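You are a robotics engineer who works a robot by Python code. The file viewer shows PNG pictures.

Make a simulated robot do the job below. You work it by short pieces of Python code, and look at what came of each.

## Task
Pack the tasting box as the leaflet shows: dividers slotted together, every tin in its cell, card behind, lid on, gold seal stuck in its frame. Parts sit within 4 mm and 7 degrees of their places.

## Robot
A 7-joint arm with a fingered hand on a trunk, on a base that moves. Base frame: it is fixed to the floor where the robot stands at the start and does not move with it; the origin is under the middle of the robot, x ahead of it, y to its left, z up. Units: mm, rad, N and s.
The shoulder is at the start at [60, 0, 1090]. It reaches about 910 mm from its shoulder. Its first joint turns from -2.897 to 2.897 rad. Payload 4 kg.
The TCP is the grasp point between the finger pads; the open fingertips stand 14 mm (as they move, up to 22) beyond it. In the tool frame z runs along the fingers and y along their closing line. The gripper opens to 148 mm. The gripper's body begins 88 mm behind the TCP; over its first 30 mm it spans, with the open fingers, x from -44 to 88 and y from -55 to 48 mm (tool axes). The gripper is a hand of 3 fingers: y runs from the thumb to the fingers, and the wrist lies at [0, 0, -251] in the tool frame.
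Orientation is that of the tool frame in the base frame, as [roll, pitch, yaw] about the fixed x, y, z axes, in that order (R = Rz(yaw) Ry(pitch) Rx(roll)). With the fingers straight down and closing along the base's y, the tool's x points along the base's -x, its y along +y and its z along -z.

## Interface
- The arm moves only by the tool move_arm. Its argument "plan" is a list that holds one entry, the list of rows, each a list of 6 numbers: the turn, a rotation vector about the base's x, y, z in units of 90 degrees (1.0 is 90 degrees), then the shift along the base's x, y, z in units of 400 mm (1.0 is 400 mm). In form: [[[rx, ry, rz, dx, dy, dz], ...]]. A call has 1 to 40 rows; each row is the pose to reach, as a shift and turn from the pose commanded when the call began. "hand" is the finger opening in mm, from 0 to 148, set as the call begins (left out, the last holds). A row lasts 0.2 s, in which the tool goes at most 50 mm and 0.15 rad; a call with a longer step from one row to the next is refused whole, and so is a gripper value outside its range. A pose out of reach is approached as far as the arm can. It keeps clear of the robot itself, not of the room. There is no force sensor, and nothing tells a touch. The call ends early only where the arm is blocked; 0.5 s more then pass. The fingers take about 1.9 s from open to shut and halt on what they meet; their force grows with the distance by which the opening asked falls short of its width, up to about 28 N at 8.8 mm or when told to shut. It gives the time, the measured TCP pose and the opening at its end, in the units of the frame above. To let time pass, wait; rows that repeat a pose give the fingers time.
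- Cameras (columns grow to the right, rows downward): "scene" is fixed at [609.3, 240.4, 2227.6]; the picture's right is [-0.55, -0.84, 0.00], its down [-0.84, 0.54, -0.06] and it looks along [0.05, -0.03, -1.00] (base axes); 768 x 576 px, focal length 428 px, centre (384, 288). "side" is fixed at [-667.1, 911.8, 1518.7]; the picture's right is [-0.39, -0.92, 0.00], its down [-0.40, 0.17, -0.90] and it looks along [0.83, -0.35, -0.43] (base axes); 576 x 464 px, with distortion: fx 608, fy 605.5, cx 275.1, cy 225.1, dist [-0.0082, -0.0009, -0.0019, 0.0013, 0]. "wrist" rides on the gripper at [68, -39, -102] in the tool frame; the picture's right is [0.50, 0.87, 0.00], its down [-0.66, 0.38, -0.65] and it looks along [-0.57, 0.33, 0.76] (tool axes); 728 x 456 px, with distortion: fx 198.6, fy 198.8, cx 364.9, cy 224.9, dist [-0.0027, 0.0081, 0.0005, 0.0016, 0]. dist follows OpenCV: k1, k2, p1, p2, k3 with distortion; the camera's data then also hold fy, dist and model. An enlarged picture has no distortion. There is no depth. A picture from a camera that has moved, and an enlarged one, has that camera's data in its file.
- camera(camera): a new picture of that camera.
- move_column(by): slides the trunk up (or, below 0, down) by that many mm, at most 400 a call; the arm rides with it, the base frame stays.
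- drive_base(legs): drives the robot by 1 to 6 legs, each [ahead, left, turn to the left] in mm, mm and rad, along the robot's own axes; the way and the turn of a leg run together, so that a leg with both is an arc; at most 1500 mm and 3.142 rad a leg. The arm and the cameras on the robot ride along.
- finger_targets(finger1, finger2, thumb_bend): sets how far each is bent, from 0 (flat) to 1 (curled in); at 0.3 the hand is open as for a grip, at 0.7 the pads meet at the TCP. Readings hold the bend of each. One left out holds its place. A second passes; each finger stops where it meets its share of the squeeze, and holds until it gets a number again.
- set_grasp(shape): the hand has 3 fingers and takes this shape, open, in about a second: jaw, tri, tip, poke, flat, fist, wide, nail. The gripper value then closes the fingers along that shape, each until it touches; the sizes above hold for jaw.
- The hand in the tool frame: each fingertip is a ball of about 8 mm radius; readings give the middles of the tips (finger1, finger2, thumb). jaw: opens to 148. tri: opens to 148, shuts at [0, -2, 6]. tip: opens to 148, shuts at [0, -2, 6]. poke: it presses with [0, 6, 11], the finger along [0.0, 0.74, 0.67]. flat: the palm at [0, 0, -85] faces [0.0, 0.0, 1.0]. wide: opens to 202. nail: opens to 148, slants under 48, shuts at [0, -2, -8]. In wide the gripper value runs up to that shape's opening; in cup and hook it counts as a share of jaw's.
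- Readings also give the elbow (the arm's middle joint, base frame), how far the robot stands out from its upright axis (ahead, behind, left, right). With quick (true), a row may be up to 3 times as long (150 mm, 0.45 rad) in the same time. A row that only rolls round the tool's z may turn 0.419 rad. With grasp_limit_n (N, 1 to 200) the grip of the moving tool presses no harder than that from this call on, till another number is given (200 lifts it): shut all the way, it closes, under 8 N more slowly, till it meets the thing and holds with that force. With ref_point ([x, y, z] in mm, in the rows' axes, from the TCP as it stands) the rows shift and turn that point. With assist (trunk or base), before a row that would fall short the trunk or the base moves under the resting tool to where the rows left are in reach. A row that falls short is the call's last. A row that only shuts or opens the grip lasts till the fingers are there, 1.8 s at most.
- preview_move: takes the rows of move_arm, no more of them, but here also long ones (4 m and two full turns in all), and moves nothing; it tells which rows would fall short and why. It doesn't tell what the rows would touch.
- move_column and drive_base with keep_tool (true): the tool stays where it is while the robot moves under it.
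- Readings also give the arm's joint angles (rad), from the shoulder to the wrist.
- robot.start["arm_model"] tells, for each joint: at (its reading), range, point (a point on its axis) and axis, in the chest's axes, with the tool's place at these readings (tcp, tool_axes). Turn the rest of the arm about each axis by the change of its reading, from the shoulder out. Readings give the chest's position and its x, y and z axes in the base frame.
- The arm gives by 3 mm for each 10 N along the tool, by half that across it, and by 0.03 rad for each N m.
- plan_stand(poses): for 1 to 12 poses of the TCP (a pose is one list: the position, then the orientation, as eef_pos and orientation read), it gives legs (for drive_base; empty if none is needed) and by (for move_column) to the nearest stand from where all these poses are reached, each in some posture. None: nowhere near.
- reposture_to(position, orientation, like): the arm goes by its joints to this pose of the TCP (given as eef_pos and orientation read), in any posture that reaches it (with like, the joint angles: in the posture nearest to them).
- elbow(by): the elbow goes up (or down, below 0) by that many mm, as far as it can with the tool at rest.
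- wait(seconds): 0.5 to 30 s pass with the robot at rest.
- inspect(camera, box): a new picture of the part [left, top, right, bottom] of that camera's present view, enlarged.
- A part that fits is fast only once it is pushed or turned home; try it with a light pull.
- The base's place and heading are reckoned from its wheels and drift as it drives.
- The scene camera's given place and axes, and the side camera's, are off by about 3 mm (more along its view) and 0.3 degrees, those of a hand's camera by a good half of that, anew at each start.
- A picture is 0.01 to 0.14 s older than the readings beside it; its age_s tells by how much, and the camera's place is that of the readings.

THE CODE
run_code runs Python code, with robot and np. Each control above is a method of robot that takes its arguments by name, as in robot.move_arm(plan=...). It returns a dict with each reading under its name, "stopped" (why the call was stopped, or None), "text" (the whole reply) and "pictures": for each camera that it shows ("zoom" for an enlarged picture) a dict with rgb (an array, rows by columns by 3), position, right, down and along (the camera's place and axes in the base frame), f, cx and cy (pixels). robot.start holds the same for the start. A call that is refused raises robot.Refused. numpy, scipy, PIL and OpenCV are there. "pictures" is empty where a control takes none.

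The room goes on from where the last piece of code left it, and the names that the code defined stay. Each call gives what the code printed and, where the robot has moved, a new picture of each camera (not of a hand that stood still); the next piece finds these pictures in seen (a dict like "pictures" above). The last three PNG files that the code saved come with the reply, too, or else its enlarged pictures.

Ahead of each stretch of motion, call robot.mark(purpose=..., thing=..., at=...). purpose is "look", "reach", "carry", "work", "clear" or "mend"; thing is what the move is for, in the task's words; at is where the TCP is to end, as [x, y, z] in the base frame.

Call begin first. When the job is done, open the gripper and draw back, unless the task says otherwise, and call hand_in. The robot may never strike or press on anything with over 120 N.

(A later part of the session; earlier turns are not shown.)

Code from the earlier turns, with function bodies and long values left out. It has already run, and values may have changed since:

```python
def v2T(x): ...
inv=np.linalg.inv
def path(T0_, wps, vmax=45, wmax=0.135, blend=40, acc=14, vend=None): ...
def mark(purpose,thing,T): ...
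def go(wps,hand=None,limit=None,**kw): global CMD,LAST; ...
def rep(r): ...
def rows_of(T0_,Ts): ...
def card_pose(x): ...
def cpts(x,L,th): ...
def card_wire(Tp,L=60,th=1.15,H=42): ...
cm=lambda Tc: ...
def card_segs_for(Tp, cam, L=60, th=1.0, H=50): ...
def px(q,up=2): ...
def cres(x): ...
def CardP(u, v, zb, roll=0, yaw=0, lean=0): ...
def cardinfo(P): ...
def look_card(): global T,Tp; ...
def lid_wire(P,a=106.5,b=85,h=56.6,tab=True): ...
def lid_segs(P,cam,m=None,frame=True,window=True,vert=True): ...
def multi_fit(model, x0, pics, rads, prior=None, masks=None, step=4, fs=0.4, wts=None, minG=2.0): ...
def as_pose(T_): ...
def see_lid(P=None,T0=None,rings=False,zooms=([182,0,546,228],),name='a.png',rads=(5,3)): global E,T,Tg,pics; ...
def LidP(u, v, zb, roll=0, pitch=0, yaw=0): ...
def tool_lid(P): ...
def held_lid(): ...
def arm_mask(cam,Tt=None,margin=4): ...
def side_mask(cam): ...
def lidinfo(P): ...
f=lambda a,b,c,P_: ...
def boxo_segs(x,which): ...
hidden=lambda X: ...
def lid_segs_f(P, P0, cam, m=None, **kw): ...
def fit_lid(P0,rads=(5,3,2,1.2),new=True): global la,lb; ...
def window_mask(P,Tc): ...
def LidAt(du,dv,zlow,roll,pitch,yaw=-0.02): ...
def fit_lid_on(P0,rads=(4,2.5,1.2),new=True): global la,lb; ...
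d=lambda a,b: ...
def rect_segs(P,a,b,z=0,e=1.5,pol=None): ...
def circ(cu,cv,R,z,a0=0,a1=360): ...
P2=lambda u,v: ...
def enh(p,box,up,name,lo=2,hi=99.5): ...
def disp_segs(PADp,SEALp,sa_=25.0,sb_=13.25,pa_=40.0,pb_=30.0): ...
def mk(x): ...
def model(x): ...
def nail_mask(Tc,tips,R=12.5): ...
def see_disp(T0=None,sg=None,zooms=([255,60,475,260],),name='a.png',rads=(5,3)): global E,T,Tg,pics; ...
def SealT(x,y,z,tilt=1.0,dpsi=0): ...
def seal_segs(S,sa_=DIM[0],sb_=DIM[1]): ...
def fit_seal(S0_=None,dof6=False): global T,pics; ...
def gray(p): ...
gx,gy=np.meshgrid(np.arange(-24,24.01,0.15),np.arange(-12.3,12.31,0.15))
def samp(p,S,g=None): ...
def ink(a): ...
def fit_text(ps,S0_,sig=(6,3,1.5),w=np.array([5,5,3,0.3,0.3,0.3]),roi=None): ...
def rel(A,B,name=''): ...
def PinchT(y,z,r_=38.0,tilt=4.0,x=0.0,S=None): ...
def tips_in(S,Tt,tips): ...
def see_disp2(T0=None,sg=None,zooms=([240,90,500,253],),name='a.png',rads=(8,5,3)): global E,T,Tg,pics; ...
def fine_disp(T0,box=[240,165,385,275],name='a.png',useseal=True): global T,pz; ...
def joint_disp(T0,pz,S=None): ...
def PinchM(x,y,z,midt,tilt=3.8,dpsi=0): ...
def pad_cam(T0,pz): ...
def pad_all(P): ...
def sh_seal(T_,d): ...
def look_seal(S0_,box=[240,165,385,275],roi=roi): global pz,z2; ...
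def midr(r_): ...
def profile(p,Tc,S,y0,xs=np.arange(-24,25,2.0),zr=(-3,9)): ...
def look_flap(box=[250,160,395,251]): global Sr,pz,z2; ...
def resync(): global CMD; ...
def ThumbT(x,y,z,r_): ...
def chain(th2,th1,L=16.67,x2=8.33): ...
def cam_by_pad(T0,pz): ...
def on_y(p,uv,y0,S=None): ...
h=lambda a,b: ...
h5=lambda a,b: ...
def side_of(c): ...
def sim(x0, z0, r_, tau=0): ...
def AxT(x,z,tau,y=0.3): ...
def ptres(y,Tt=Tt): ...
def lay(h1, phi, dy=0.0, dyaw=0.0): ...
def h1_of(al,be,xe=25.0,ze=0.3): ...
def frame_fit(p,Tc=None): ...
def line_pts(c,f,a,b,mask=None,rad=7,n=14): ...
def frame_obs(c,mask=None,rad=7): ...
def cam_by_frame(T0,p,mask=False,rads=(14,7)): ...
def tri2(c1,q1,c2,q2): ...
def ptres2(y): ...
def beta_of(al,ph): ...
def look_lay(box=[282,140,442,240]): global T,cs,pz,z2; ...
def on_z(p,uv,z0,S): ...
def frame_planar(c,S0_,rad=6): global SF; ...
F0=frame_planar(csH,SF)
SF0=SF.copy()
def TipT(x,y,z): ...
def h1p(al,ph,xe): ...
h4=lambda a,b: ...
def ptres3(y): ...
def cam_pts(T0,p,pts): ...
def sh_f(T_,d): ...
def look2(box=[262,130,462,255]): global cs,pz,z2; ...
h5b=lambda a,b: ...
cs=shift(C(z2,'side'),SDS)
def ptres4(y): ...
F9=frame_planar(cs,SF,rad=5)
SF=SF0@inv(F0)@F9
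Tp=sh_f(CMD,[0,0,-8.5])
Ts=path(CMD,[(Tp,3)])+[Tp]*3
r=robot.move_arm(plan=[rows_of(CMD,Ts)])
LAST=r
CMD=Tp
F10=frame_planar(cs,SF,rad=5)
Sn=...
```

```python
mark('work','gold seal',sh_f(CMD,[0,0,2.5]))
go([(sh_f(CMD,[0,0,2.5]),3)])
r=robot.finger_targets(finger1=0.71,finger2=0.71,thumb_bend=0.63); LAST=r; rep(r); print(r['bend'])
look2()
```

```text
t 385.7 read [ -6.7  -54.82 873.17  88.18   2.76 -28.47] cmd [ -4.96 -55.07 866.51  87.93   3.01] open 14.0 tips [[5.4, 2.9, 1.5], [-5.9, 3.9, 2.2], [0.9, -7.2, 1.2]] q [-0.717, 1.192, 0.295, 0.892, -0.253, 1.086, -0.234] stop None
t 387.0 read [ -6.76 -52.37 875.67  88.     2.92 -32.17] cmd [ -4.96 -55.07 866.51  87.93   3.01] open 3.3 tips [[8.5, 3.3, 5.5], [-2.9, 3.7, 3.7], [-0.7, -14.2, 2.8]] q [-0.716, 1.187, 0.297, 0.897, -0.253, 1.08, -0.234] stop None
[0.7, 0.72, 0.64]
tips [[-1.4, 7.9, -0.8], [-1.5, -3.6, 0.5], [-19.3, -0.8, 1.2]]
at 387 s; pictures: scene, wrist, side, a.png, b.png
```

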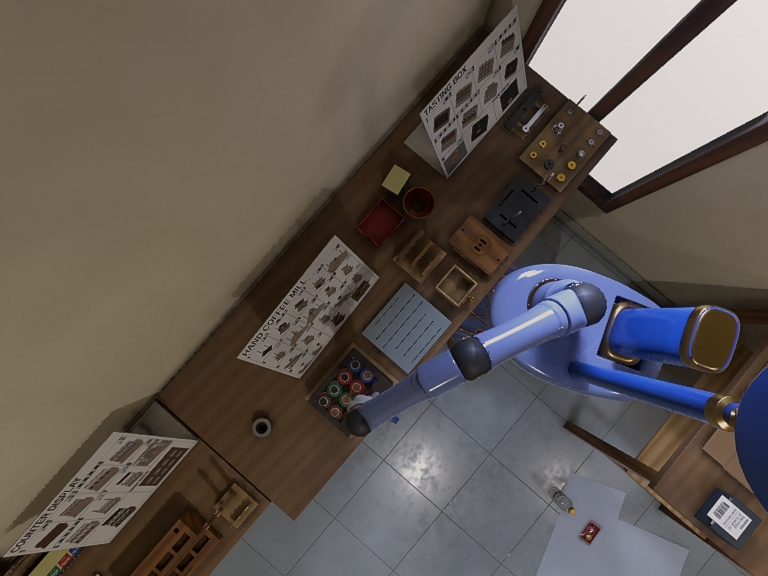

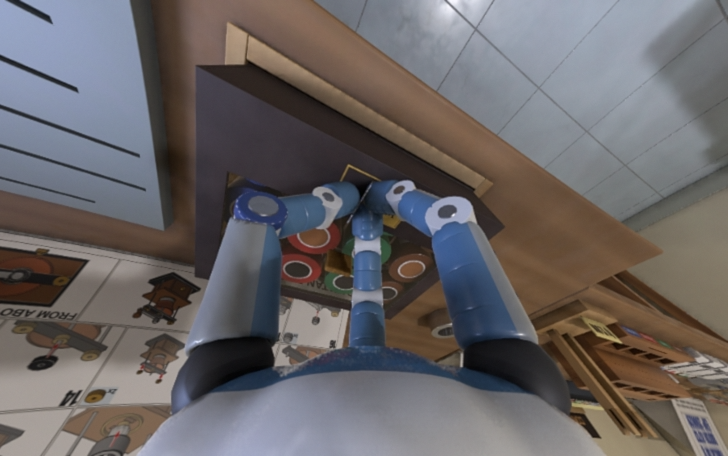

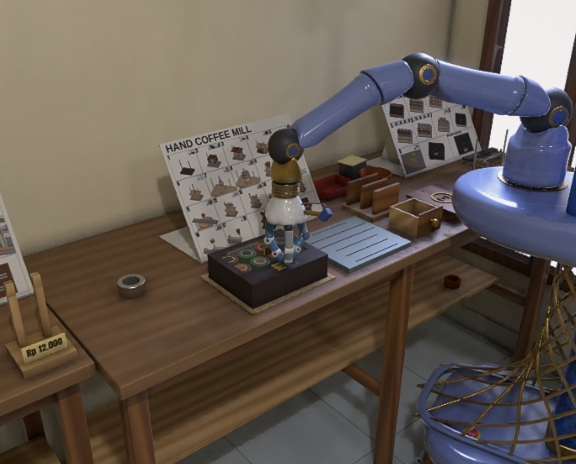

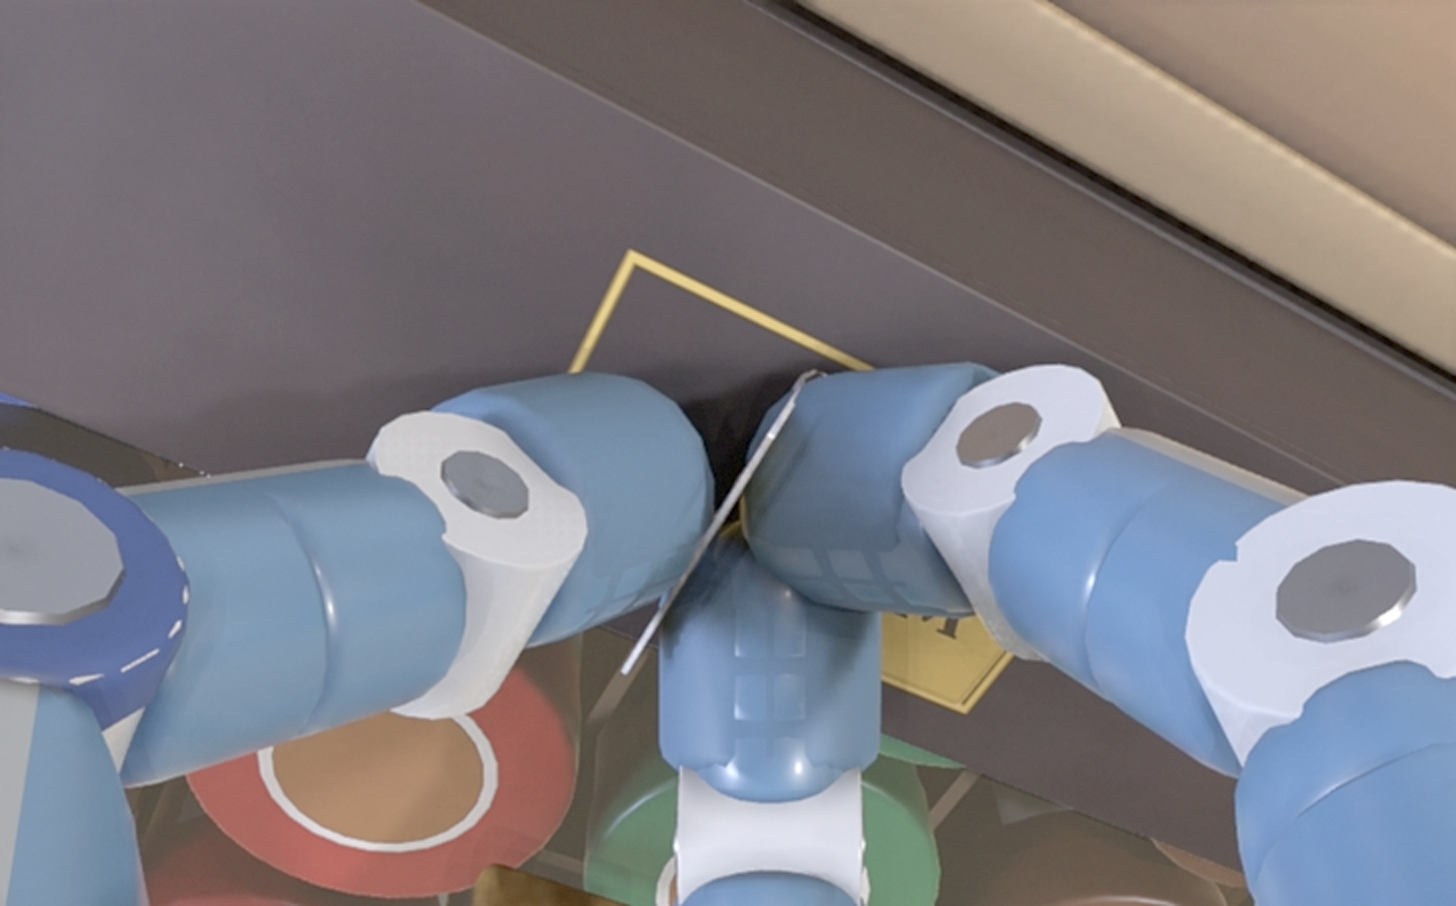

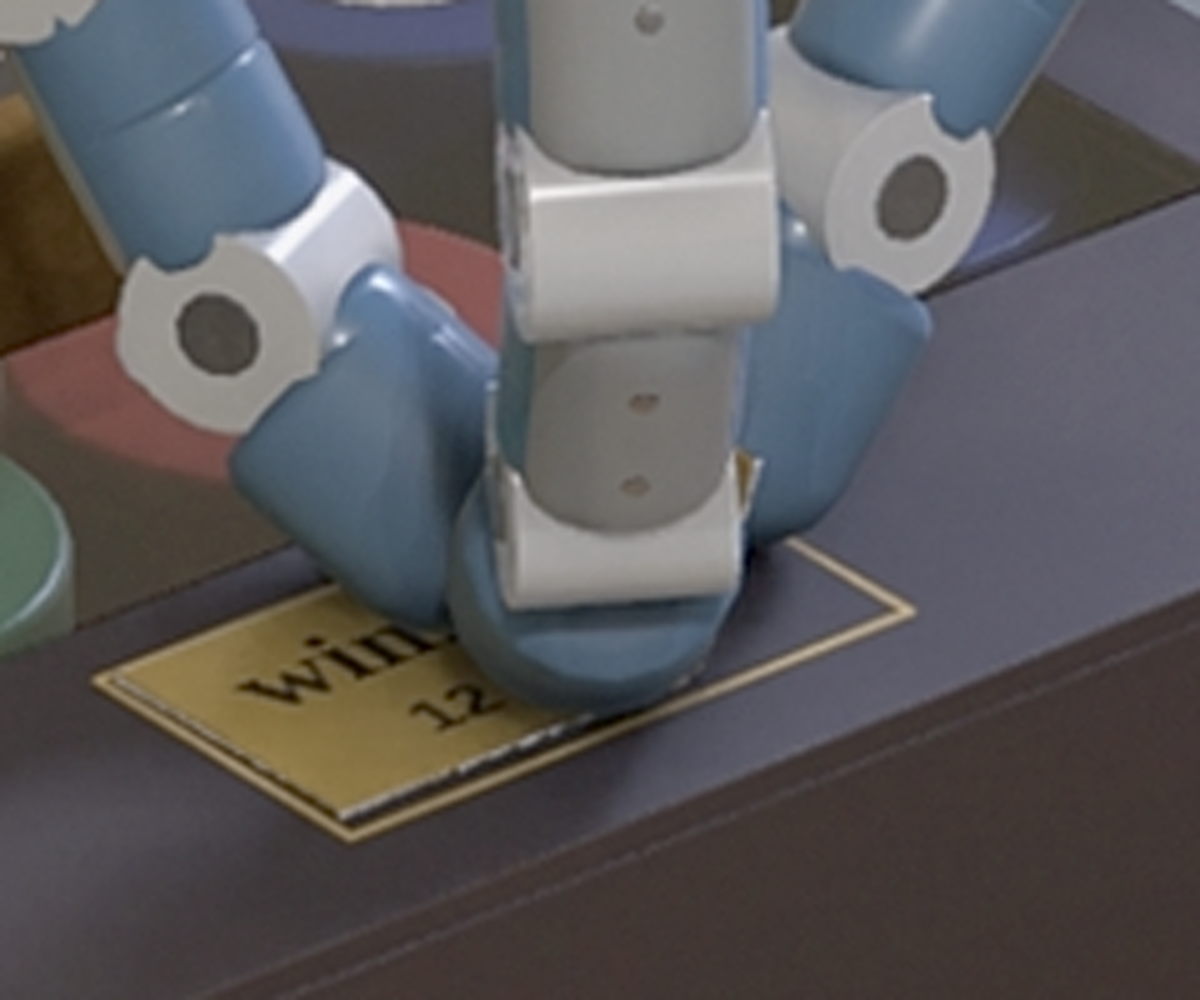

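```python
r=robot.finger_targets(thumb_bend=0.52); LAST=r; rep(r); print(r['bend'])
look2()
```

```text
t 388.0 read [ -5.45 -53.6  873.37  88.05   3.27 -30.82] cmd [ -4.96 -55.07 866.51  87.93   3.01] open 16.5 tips [[7.4, 1.7, 3.5], [-6.1, 1.8, 3.0], [-0.2, -28.4, 1.0]] q [-0.716, 1.187, 0.298, 0.895, -0.253, 1.079, -0.236] stop None
[0.71, 0.71, 0.54]
tips [[-3.1, 6.8, 1.2], [-3.5, -6.7, 1.0], [-33.5, 0.1, 2.8]]
at 388 s; pictures: scene, wrist, side, a.png, b.png
```

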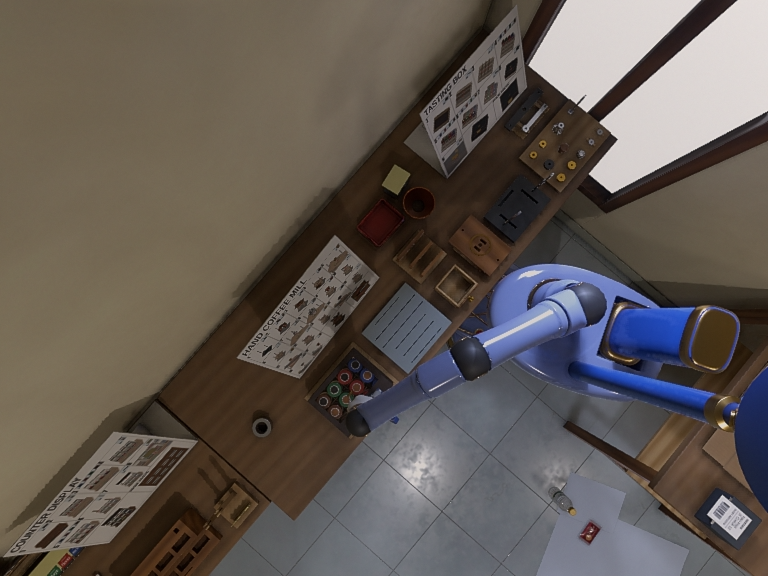

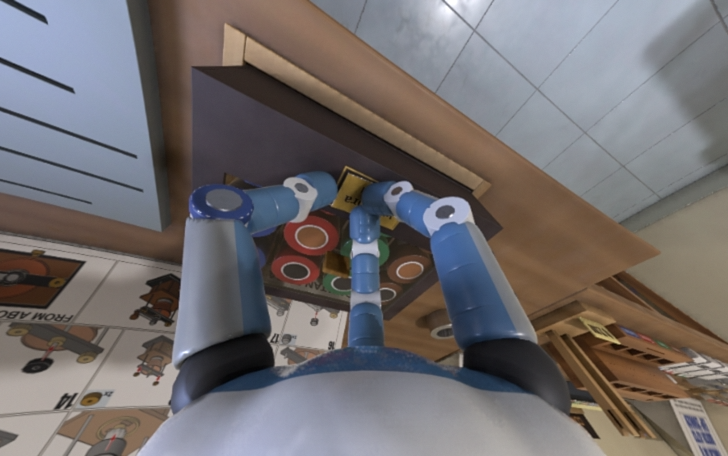

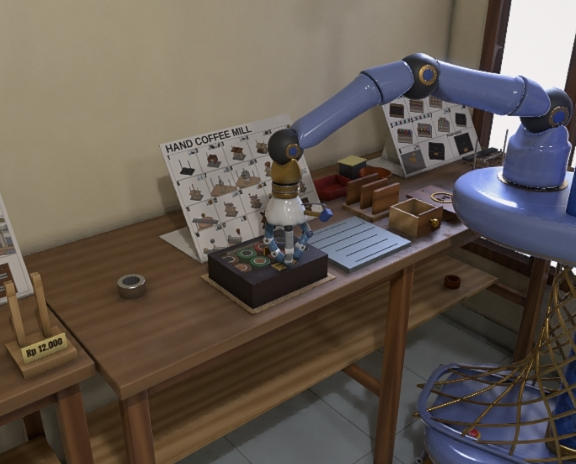

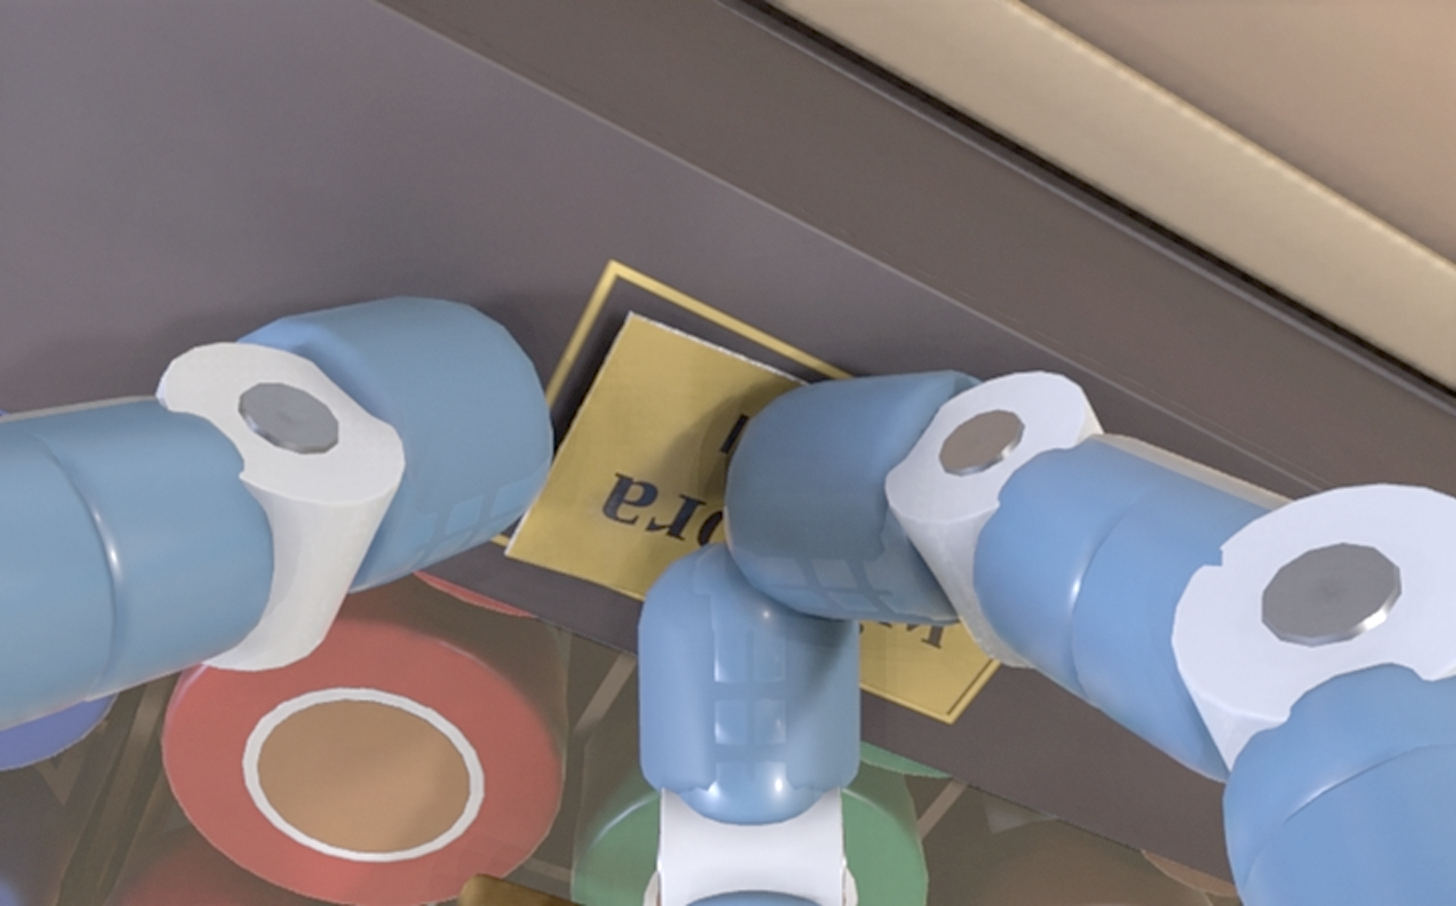

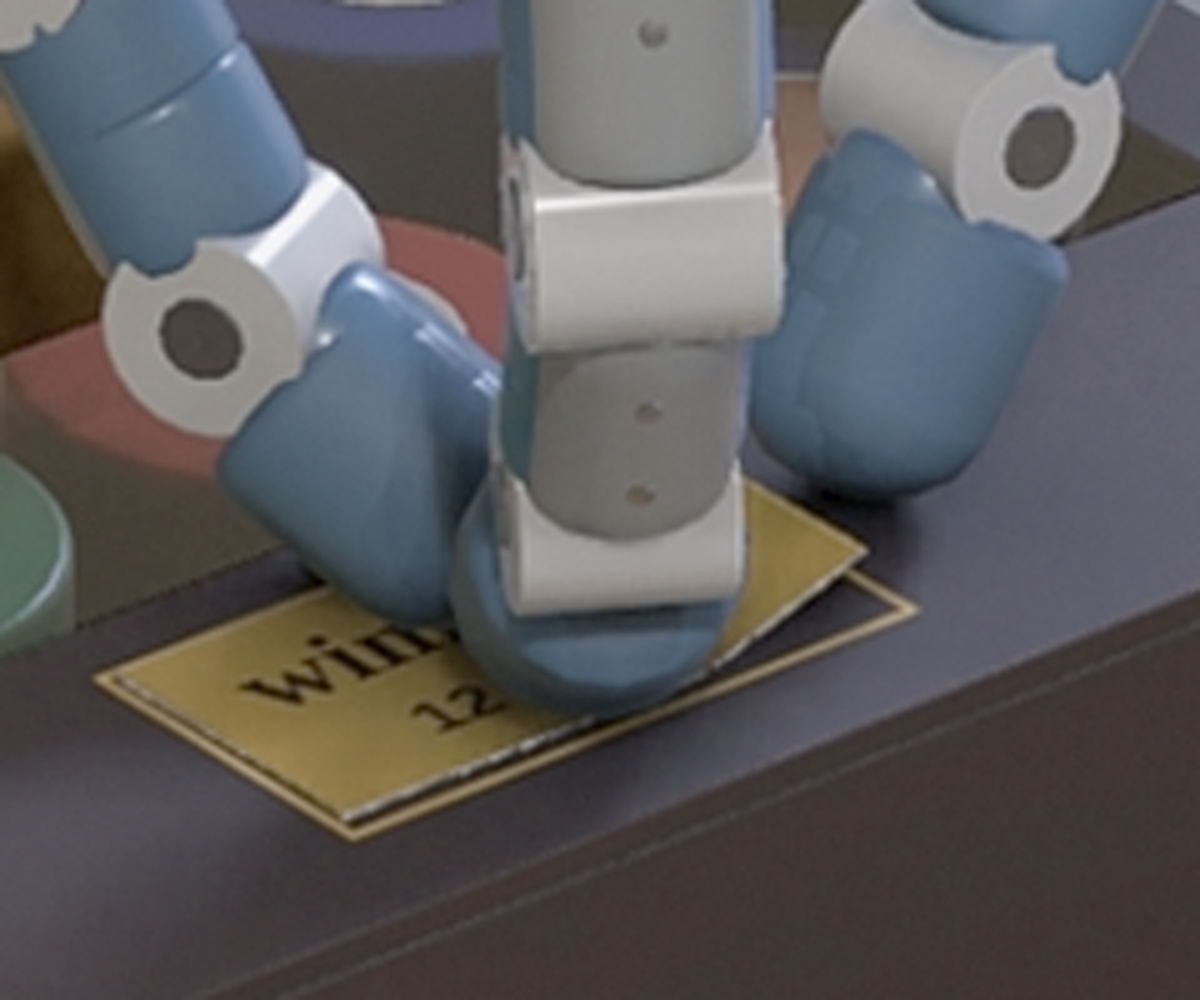

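```python
import time
time.sleep(0.8)
look2([282,150,402,225])
Fk=frame_planar(cs,SF,rad=5); rel(SF,Fk,'frame now vs SF') if 'rel' in globals() else None
print(SF,SF0,F0,sep='\n')
```

```text
tips [[-3.1, 6.8, 1.2], [-3.5, -6.7, 1.0], [-33.5, 0.1, 2.8]]
n 13 med 0.03
frame now vs SF [-0.36  0.34 -0.  ] [-0.   -0.    0.11]
[[ -0.27  -0.96   0.   399.77]
 [  0.96  -0.27  -0.   444.9 ]
 [  0.     0.     1.   862.25]
 [  0.     0.     0.     1.  ]]
[[ -0.28  -0.96   0.   400.25]
 [  0.96  -0.28  -0.   444.41]
 [  0.     0.     1.   862.25]
 [  0.     0.     0.     1.  ]]
[[ -0.28  -0.96   0.   400.08]
 [  0.96  -0.28  -0.   444.32]
 [  0.     0.     1.   862.25]
 [  0.     0.     0.     1.  ]]
at 388 s; pictures: a.png, b.png
```

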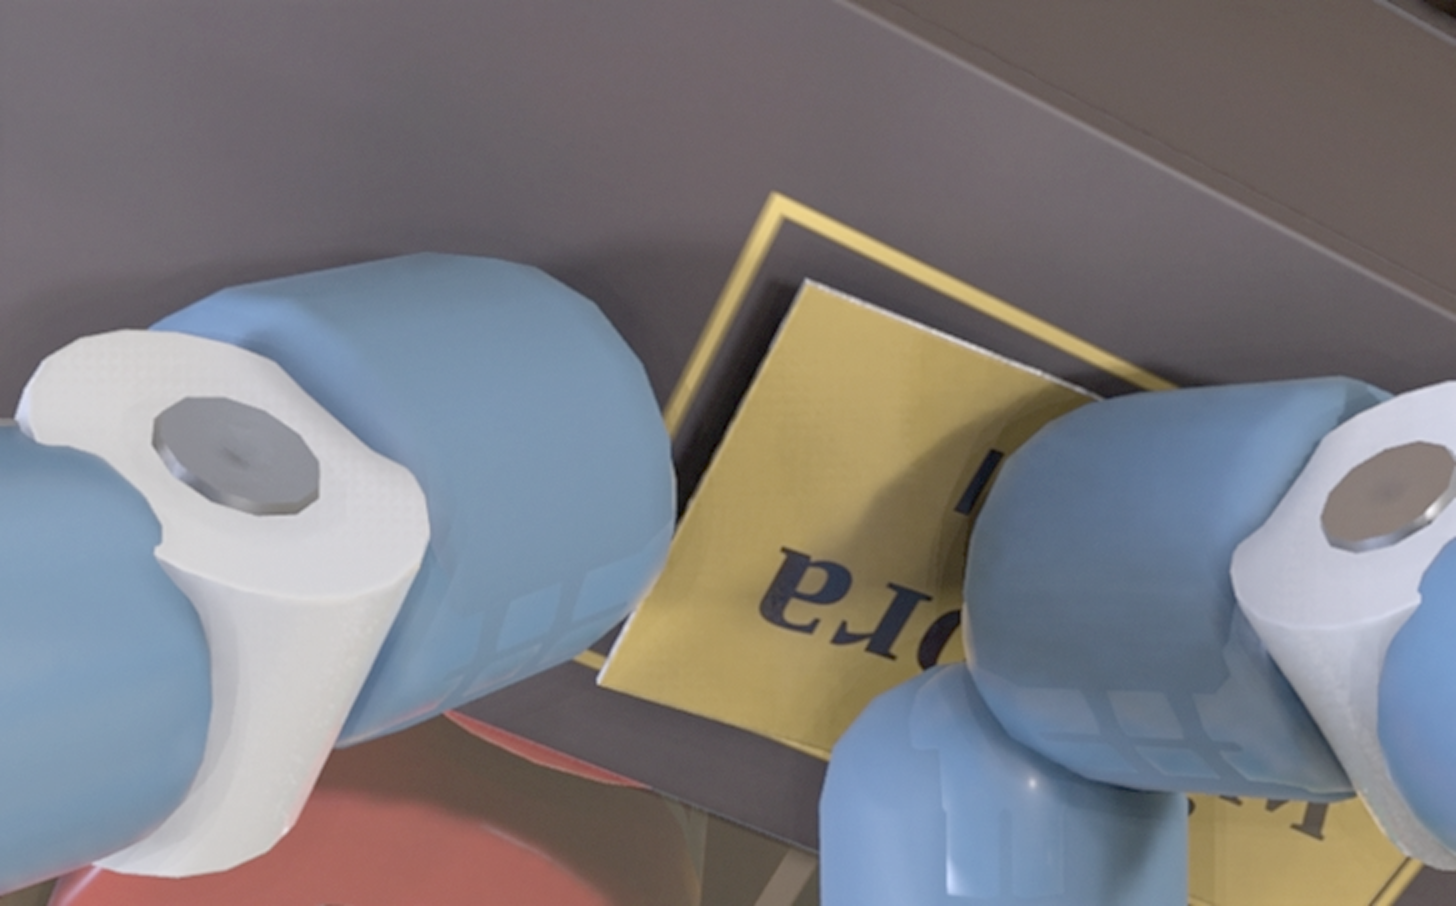

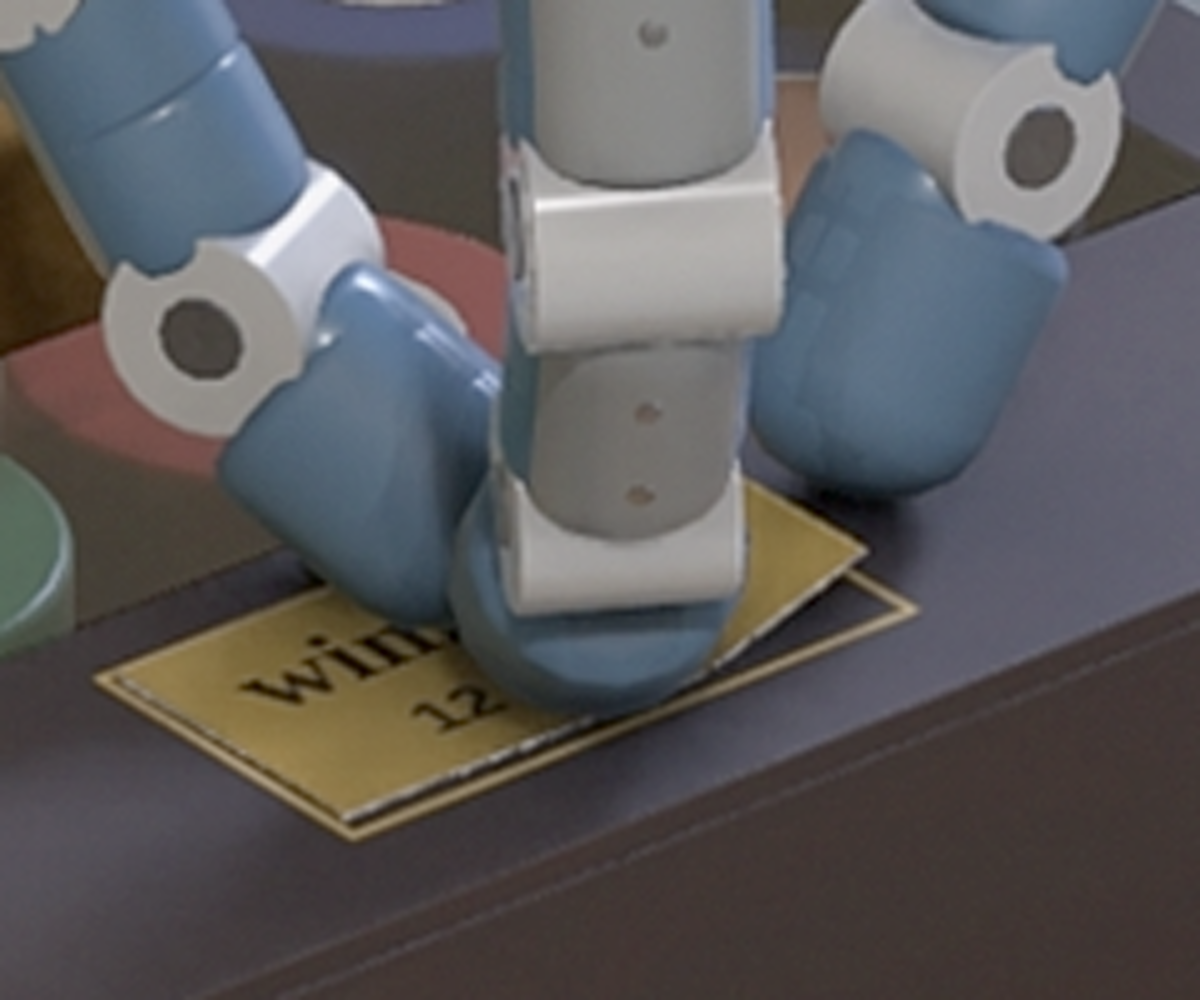

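```python
SF=SF0@inv(F0)@Fk
Tup=sh_f(CMD,[0,0,13.5])
mark('work','gold seal',Tup)
go([(Tup,5)])
look2()
```

```text
t 389.0 read [ -7.35 -54.25 879.37  88.06   3.02 -23.71] cmd [ -4.97 -55.05 880.01  87.93   3.01] open 27.4 tips [[7.9, 2.3, 6.5], [-6.4, 4.1, 6.1], [-0.6, -38.3, 4.8]] q [-0.714, 1.175, 0.298, 0.902, -0.25, 1.091, -0.236] stop None
tips [[-2.1, 7.2, 11.7], [-0.8, -7.1, 11.4], [-43.0, 0.1, 12.3]]
at 389 s; pictures: scene, wrist, side, a.png, b.png
```

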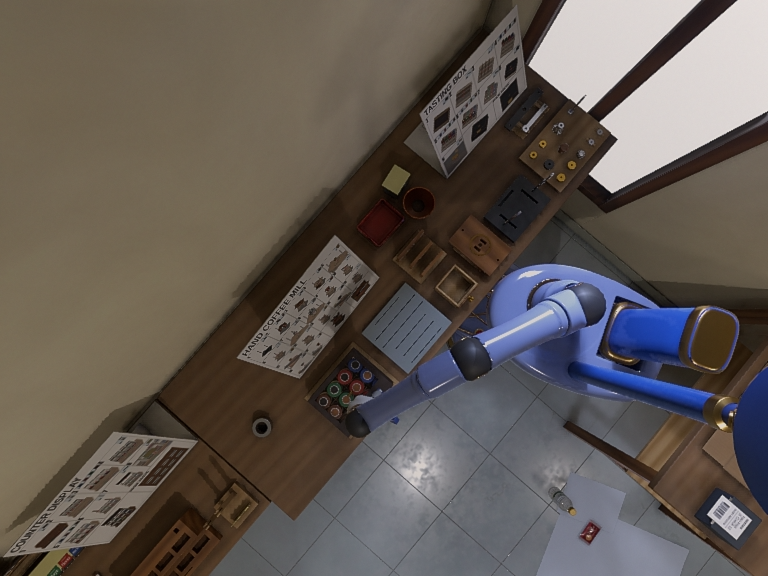

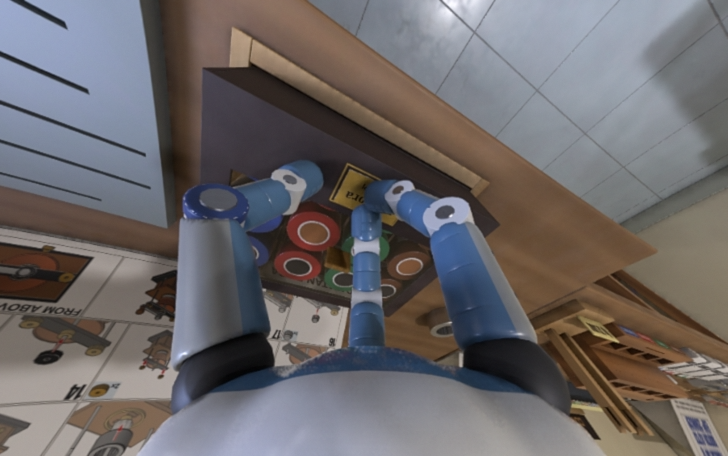

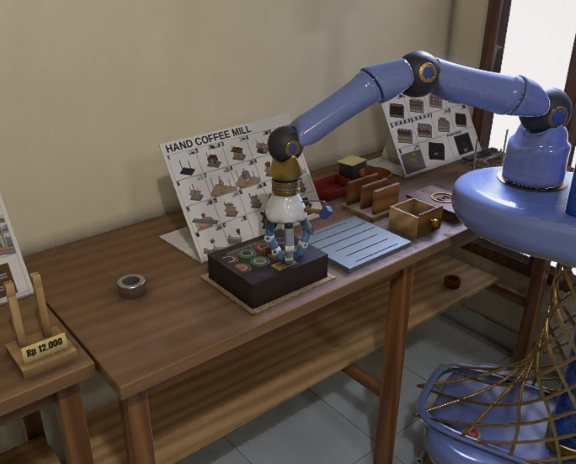

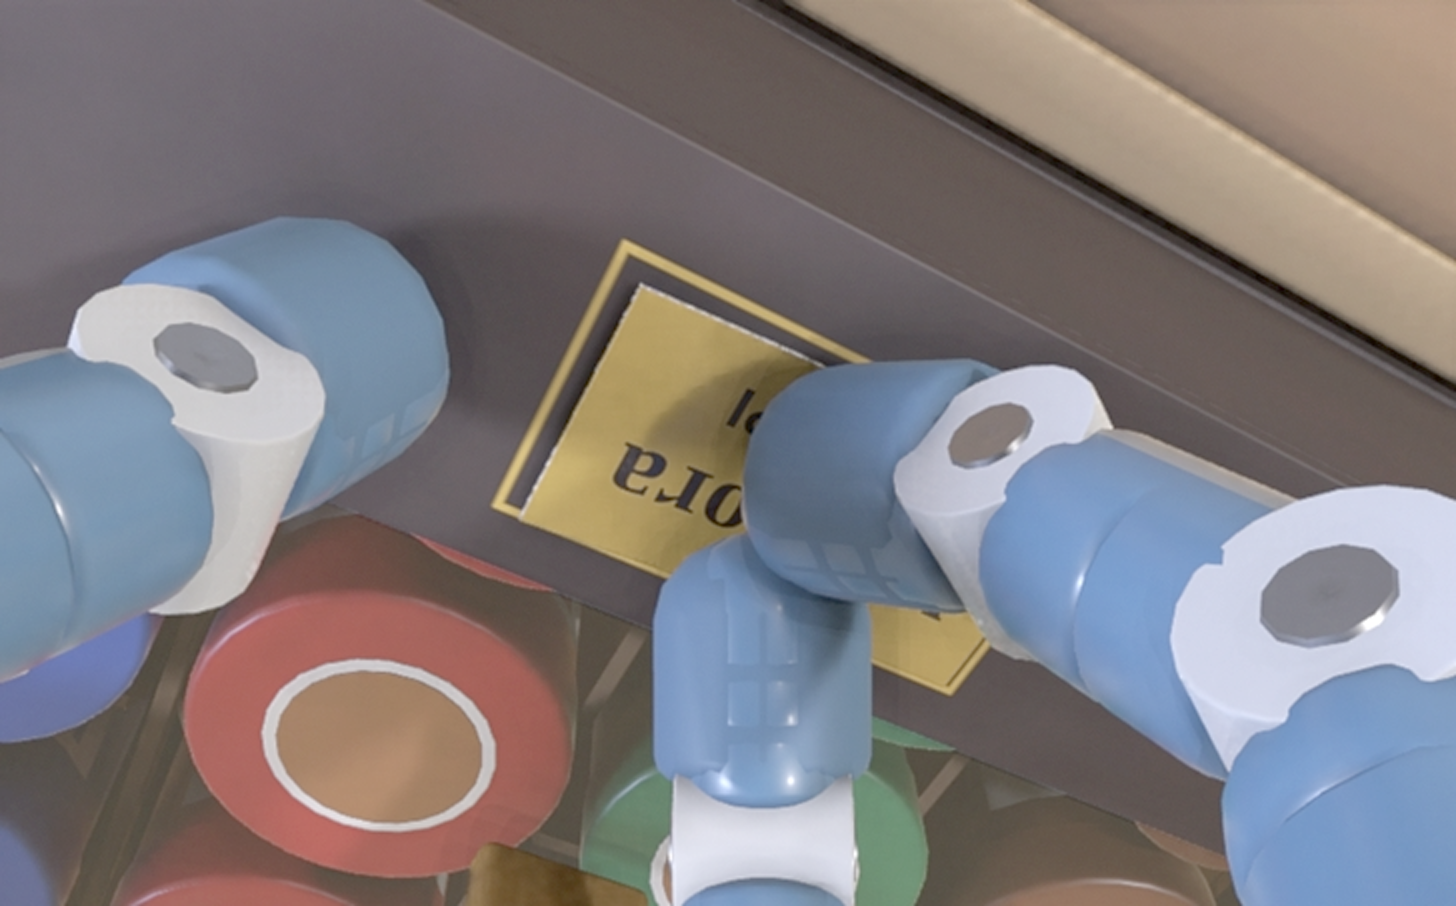

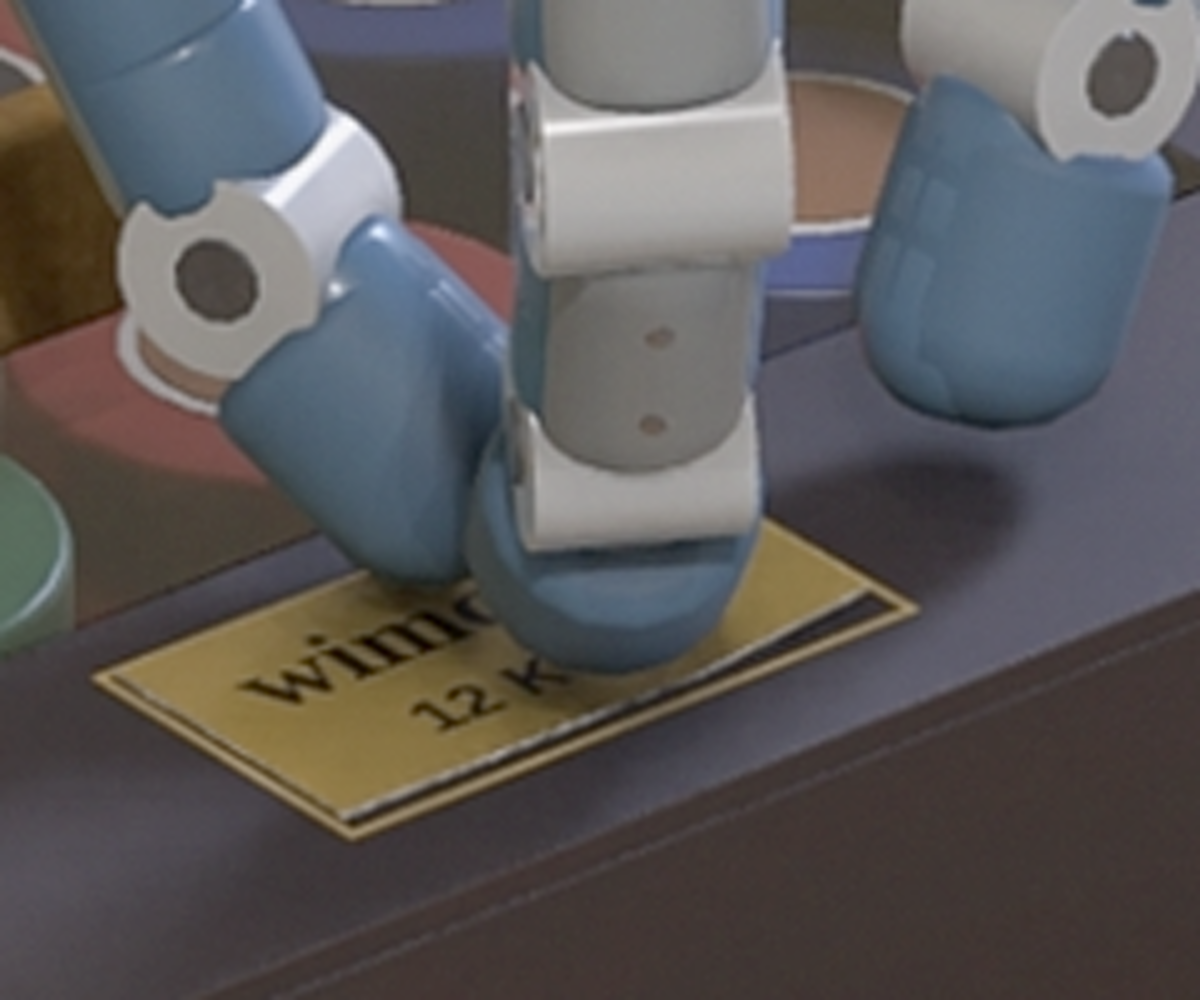

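```python
Ta=sh_f(CMD,[-15.0,-0.6,0]); Tp=sh_f(Ta,[0,0,-10.0])
mark('work','gold seal',Tp)
Ts=path(CMD,[(Ta,8),(Tp,4)],blend=2)
Ts=Ts+[Tp]*3
print(len(Ts),[ (inv(SF)@t_)[:3,3].round(1).tolist() for t_ in Ts])
```

```text
8 [[-11.6, -1.2, 17.8], [-18.7, -1.4, 17.7], [-19.8, -1.5, 14.9], [-19.8, -1.5, 11.3], [-19.8, -1.5, 7.8], [-19.8, -1.5, 7.8], [-19.8, -1.5, 7.8], [-19.8, -1.5, 7.8]]
at 389 s; pictures: none, as the robot has not moved
```

```python
def run(Ts):
    global CMD,LAST
    r=robot.move_arm(plan=[rows_of(CMD,Ts)]); LAST=r; CMD=Ts[-1]; rep(r); return r
run(Ts)
look2()
```

```text
t 391.1 read [-20.54 -54.08 876.97  88.25   2.59 -15.28] cmd [-19.96 -54.49 870.    87.93   3.01] open 28.5 tips [[7.9, 2.3, 6.5], [-6.1, 3.1, 5.1], [0.1, -40.6, 5.8]] q [-0.7, 1.136, 0.293, 0.995, -0.253, 1.047, -0.23] stop None
tips [[-17.1, 6.6, 1.7], [-16.8, -7.4, 2.4], [-60.3, 0.3, 1.3]]
at 391 s; pictures: scene, wrist, side, a.png, b.png
```

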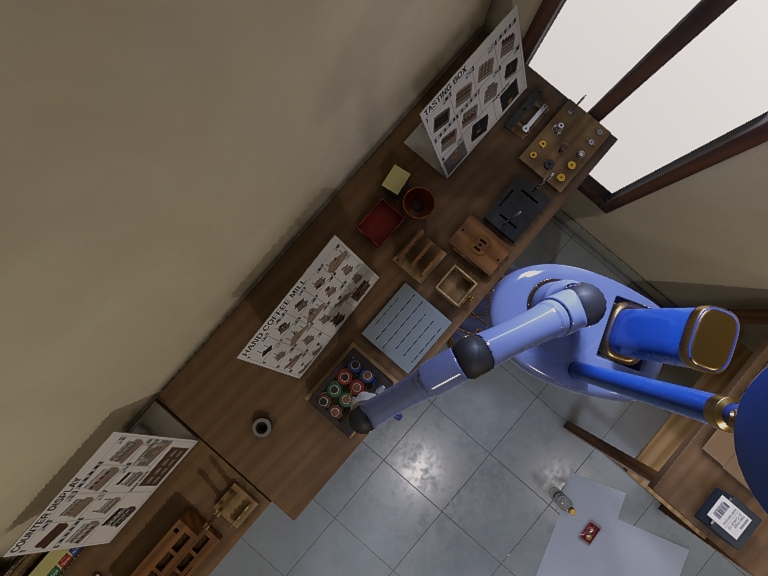

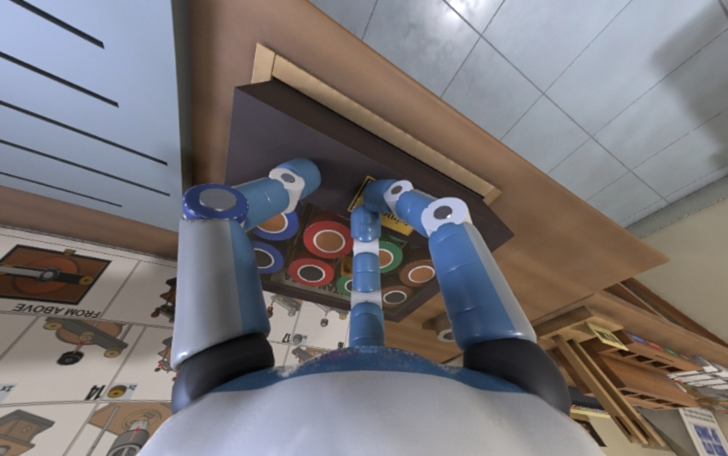

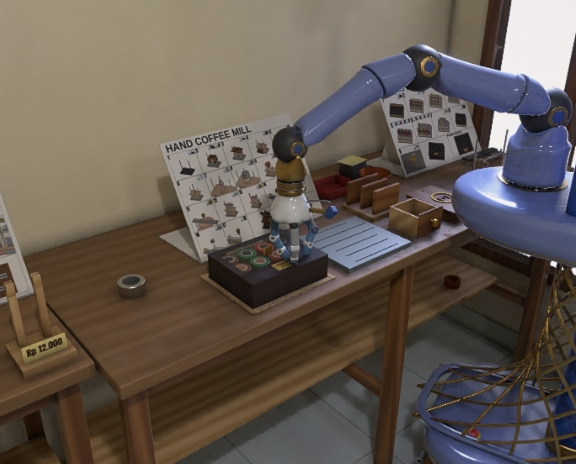

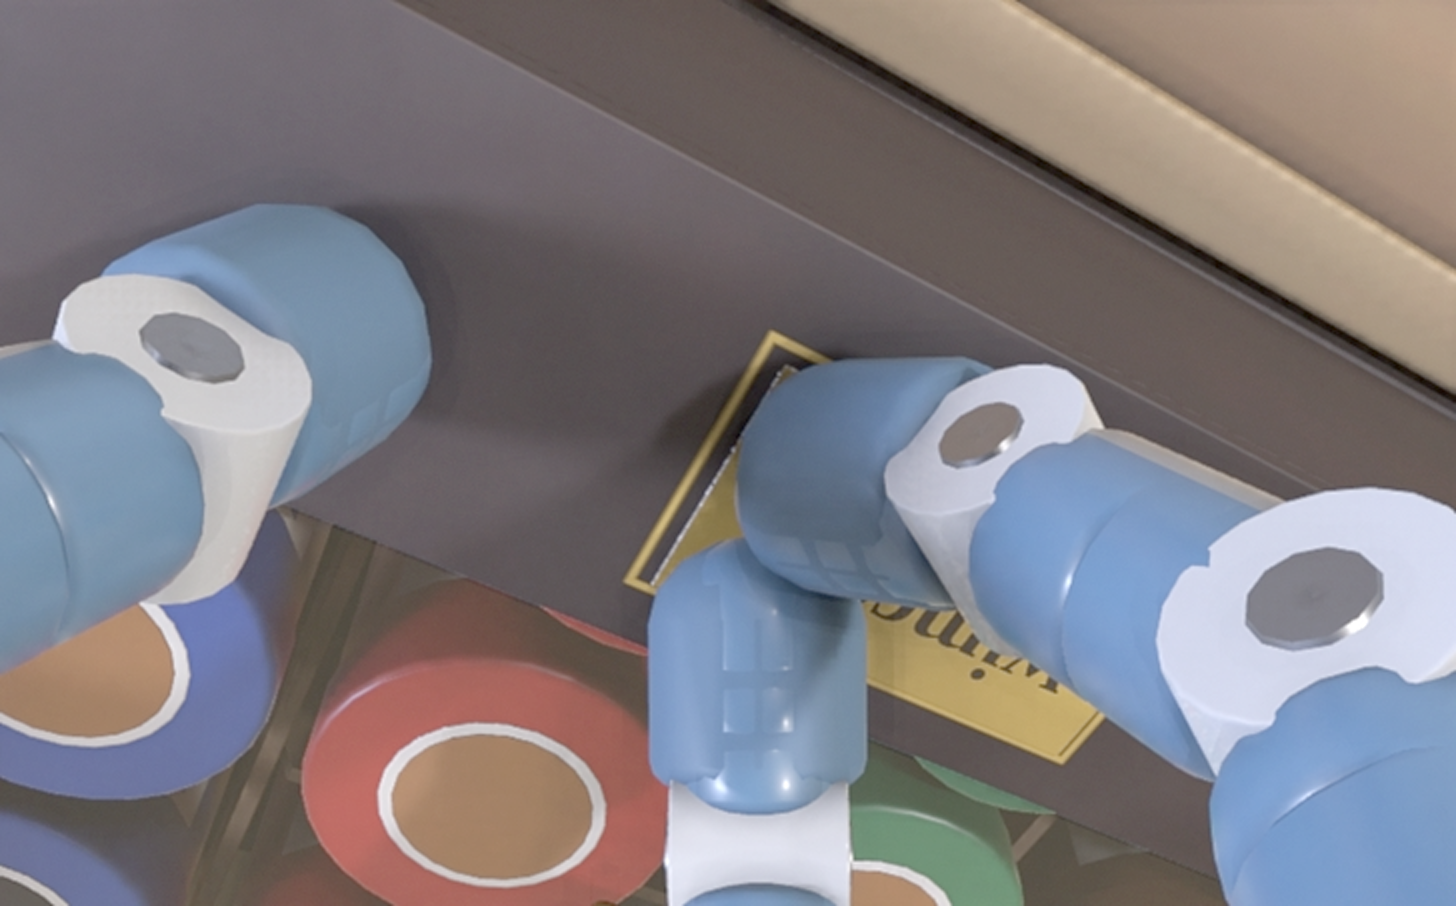

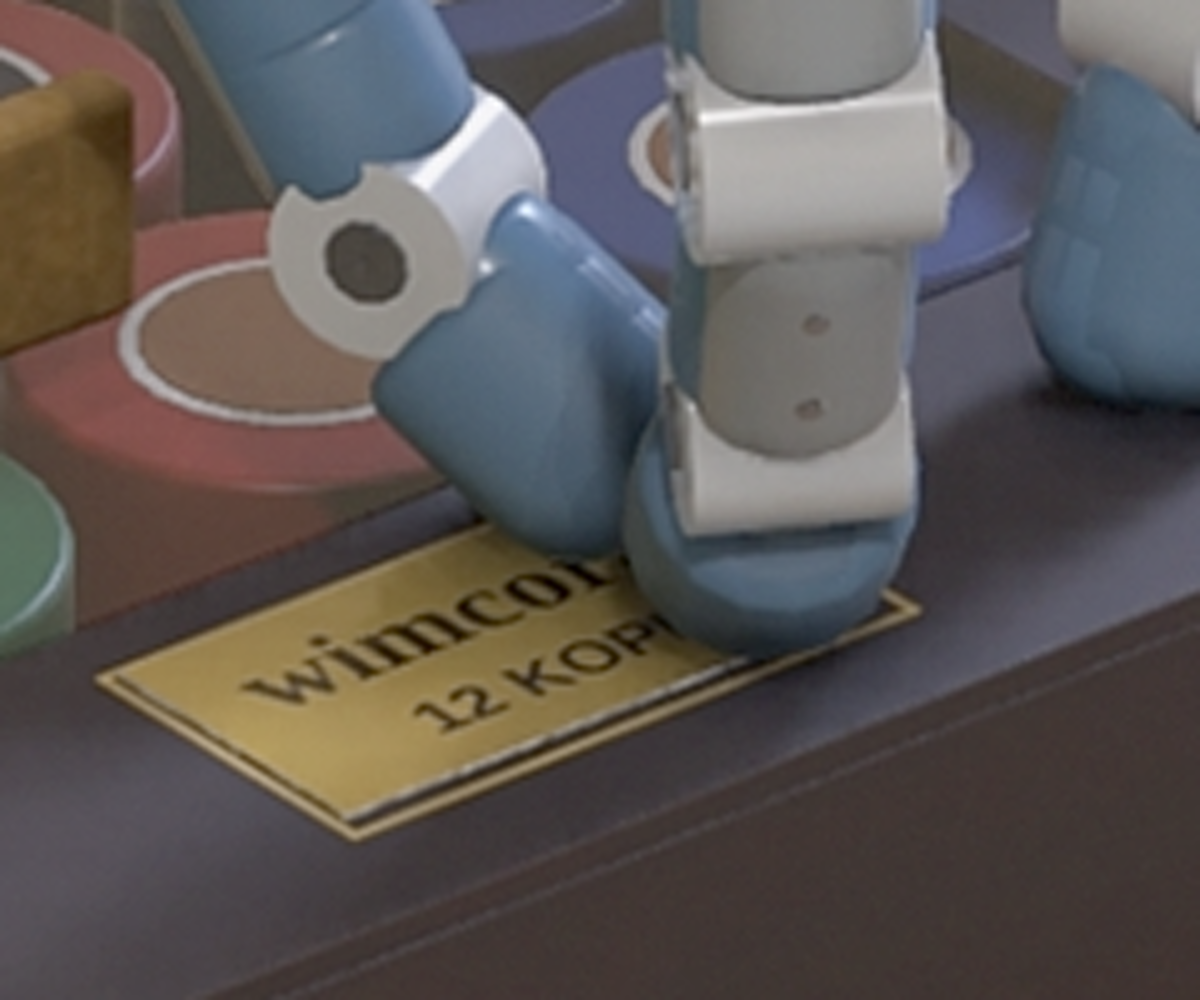

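```python
T1=sh_f(CMD,[0,0,13]); T2=sh_f(CMD,[33.0,0,13]); Tp=sh_f(CMD,[33.0,0,0])
mark('work','gold seal',Tp)
Ts=path(CMD,[(T1,7),(T2,16),(Tp,4.5)],blend=3)+[Tp]*3
print(len(Ts),[ (inv(SF)@t_)[:3,3].round(1).tolist() for t_ in Ts])
run(Ts)
look2()
```

```text
11 [[-19.8, -1.5, 13.9], [-19.2, -1.5, 19.8], [-8.8, -1.5, 20.8], [5.9, -1.5, 20.8], [12.8, -1.5, 19.6], [13.2, -1.5, 15.9], [13.2, -1.5, 11.7], [13.2, -1.5, 7.8], [13.2, -1.5, 7.8], [13.2, -1.5, 7.8], [13.2, -1.5, 7.8]]
t 393.8 read [ 11.49 -55.25 876.57  88.18   2.86 -24.88] cmd [ 13.04 -54.44 870.03  87.93   3.01] open 27.1 tips [[7.9, 2.3, 6.5], [-6.1, 3.1, 5.1], [1.0, -37.9, 4.3]] q [-0.754, 1.274, 0.295, 0.705, -0.248, 1.185, -0.25] stop None
tips [[15.9, 6.6, 1.7], [16.2, -7.4, 2.4], [-24.6, 1.0, 2.9]]
at 394 s; pictures: scene, wrist, side, a.png, b.png
```

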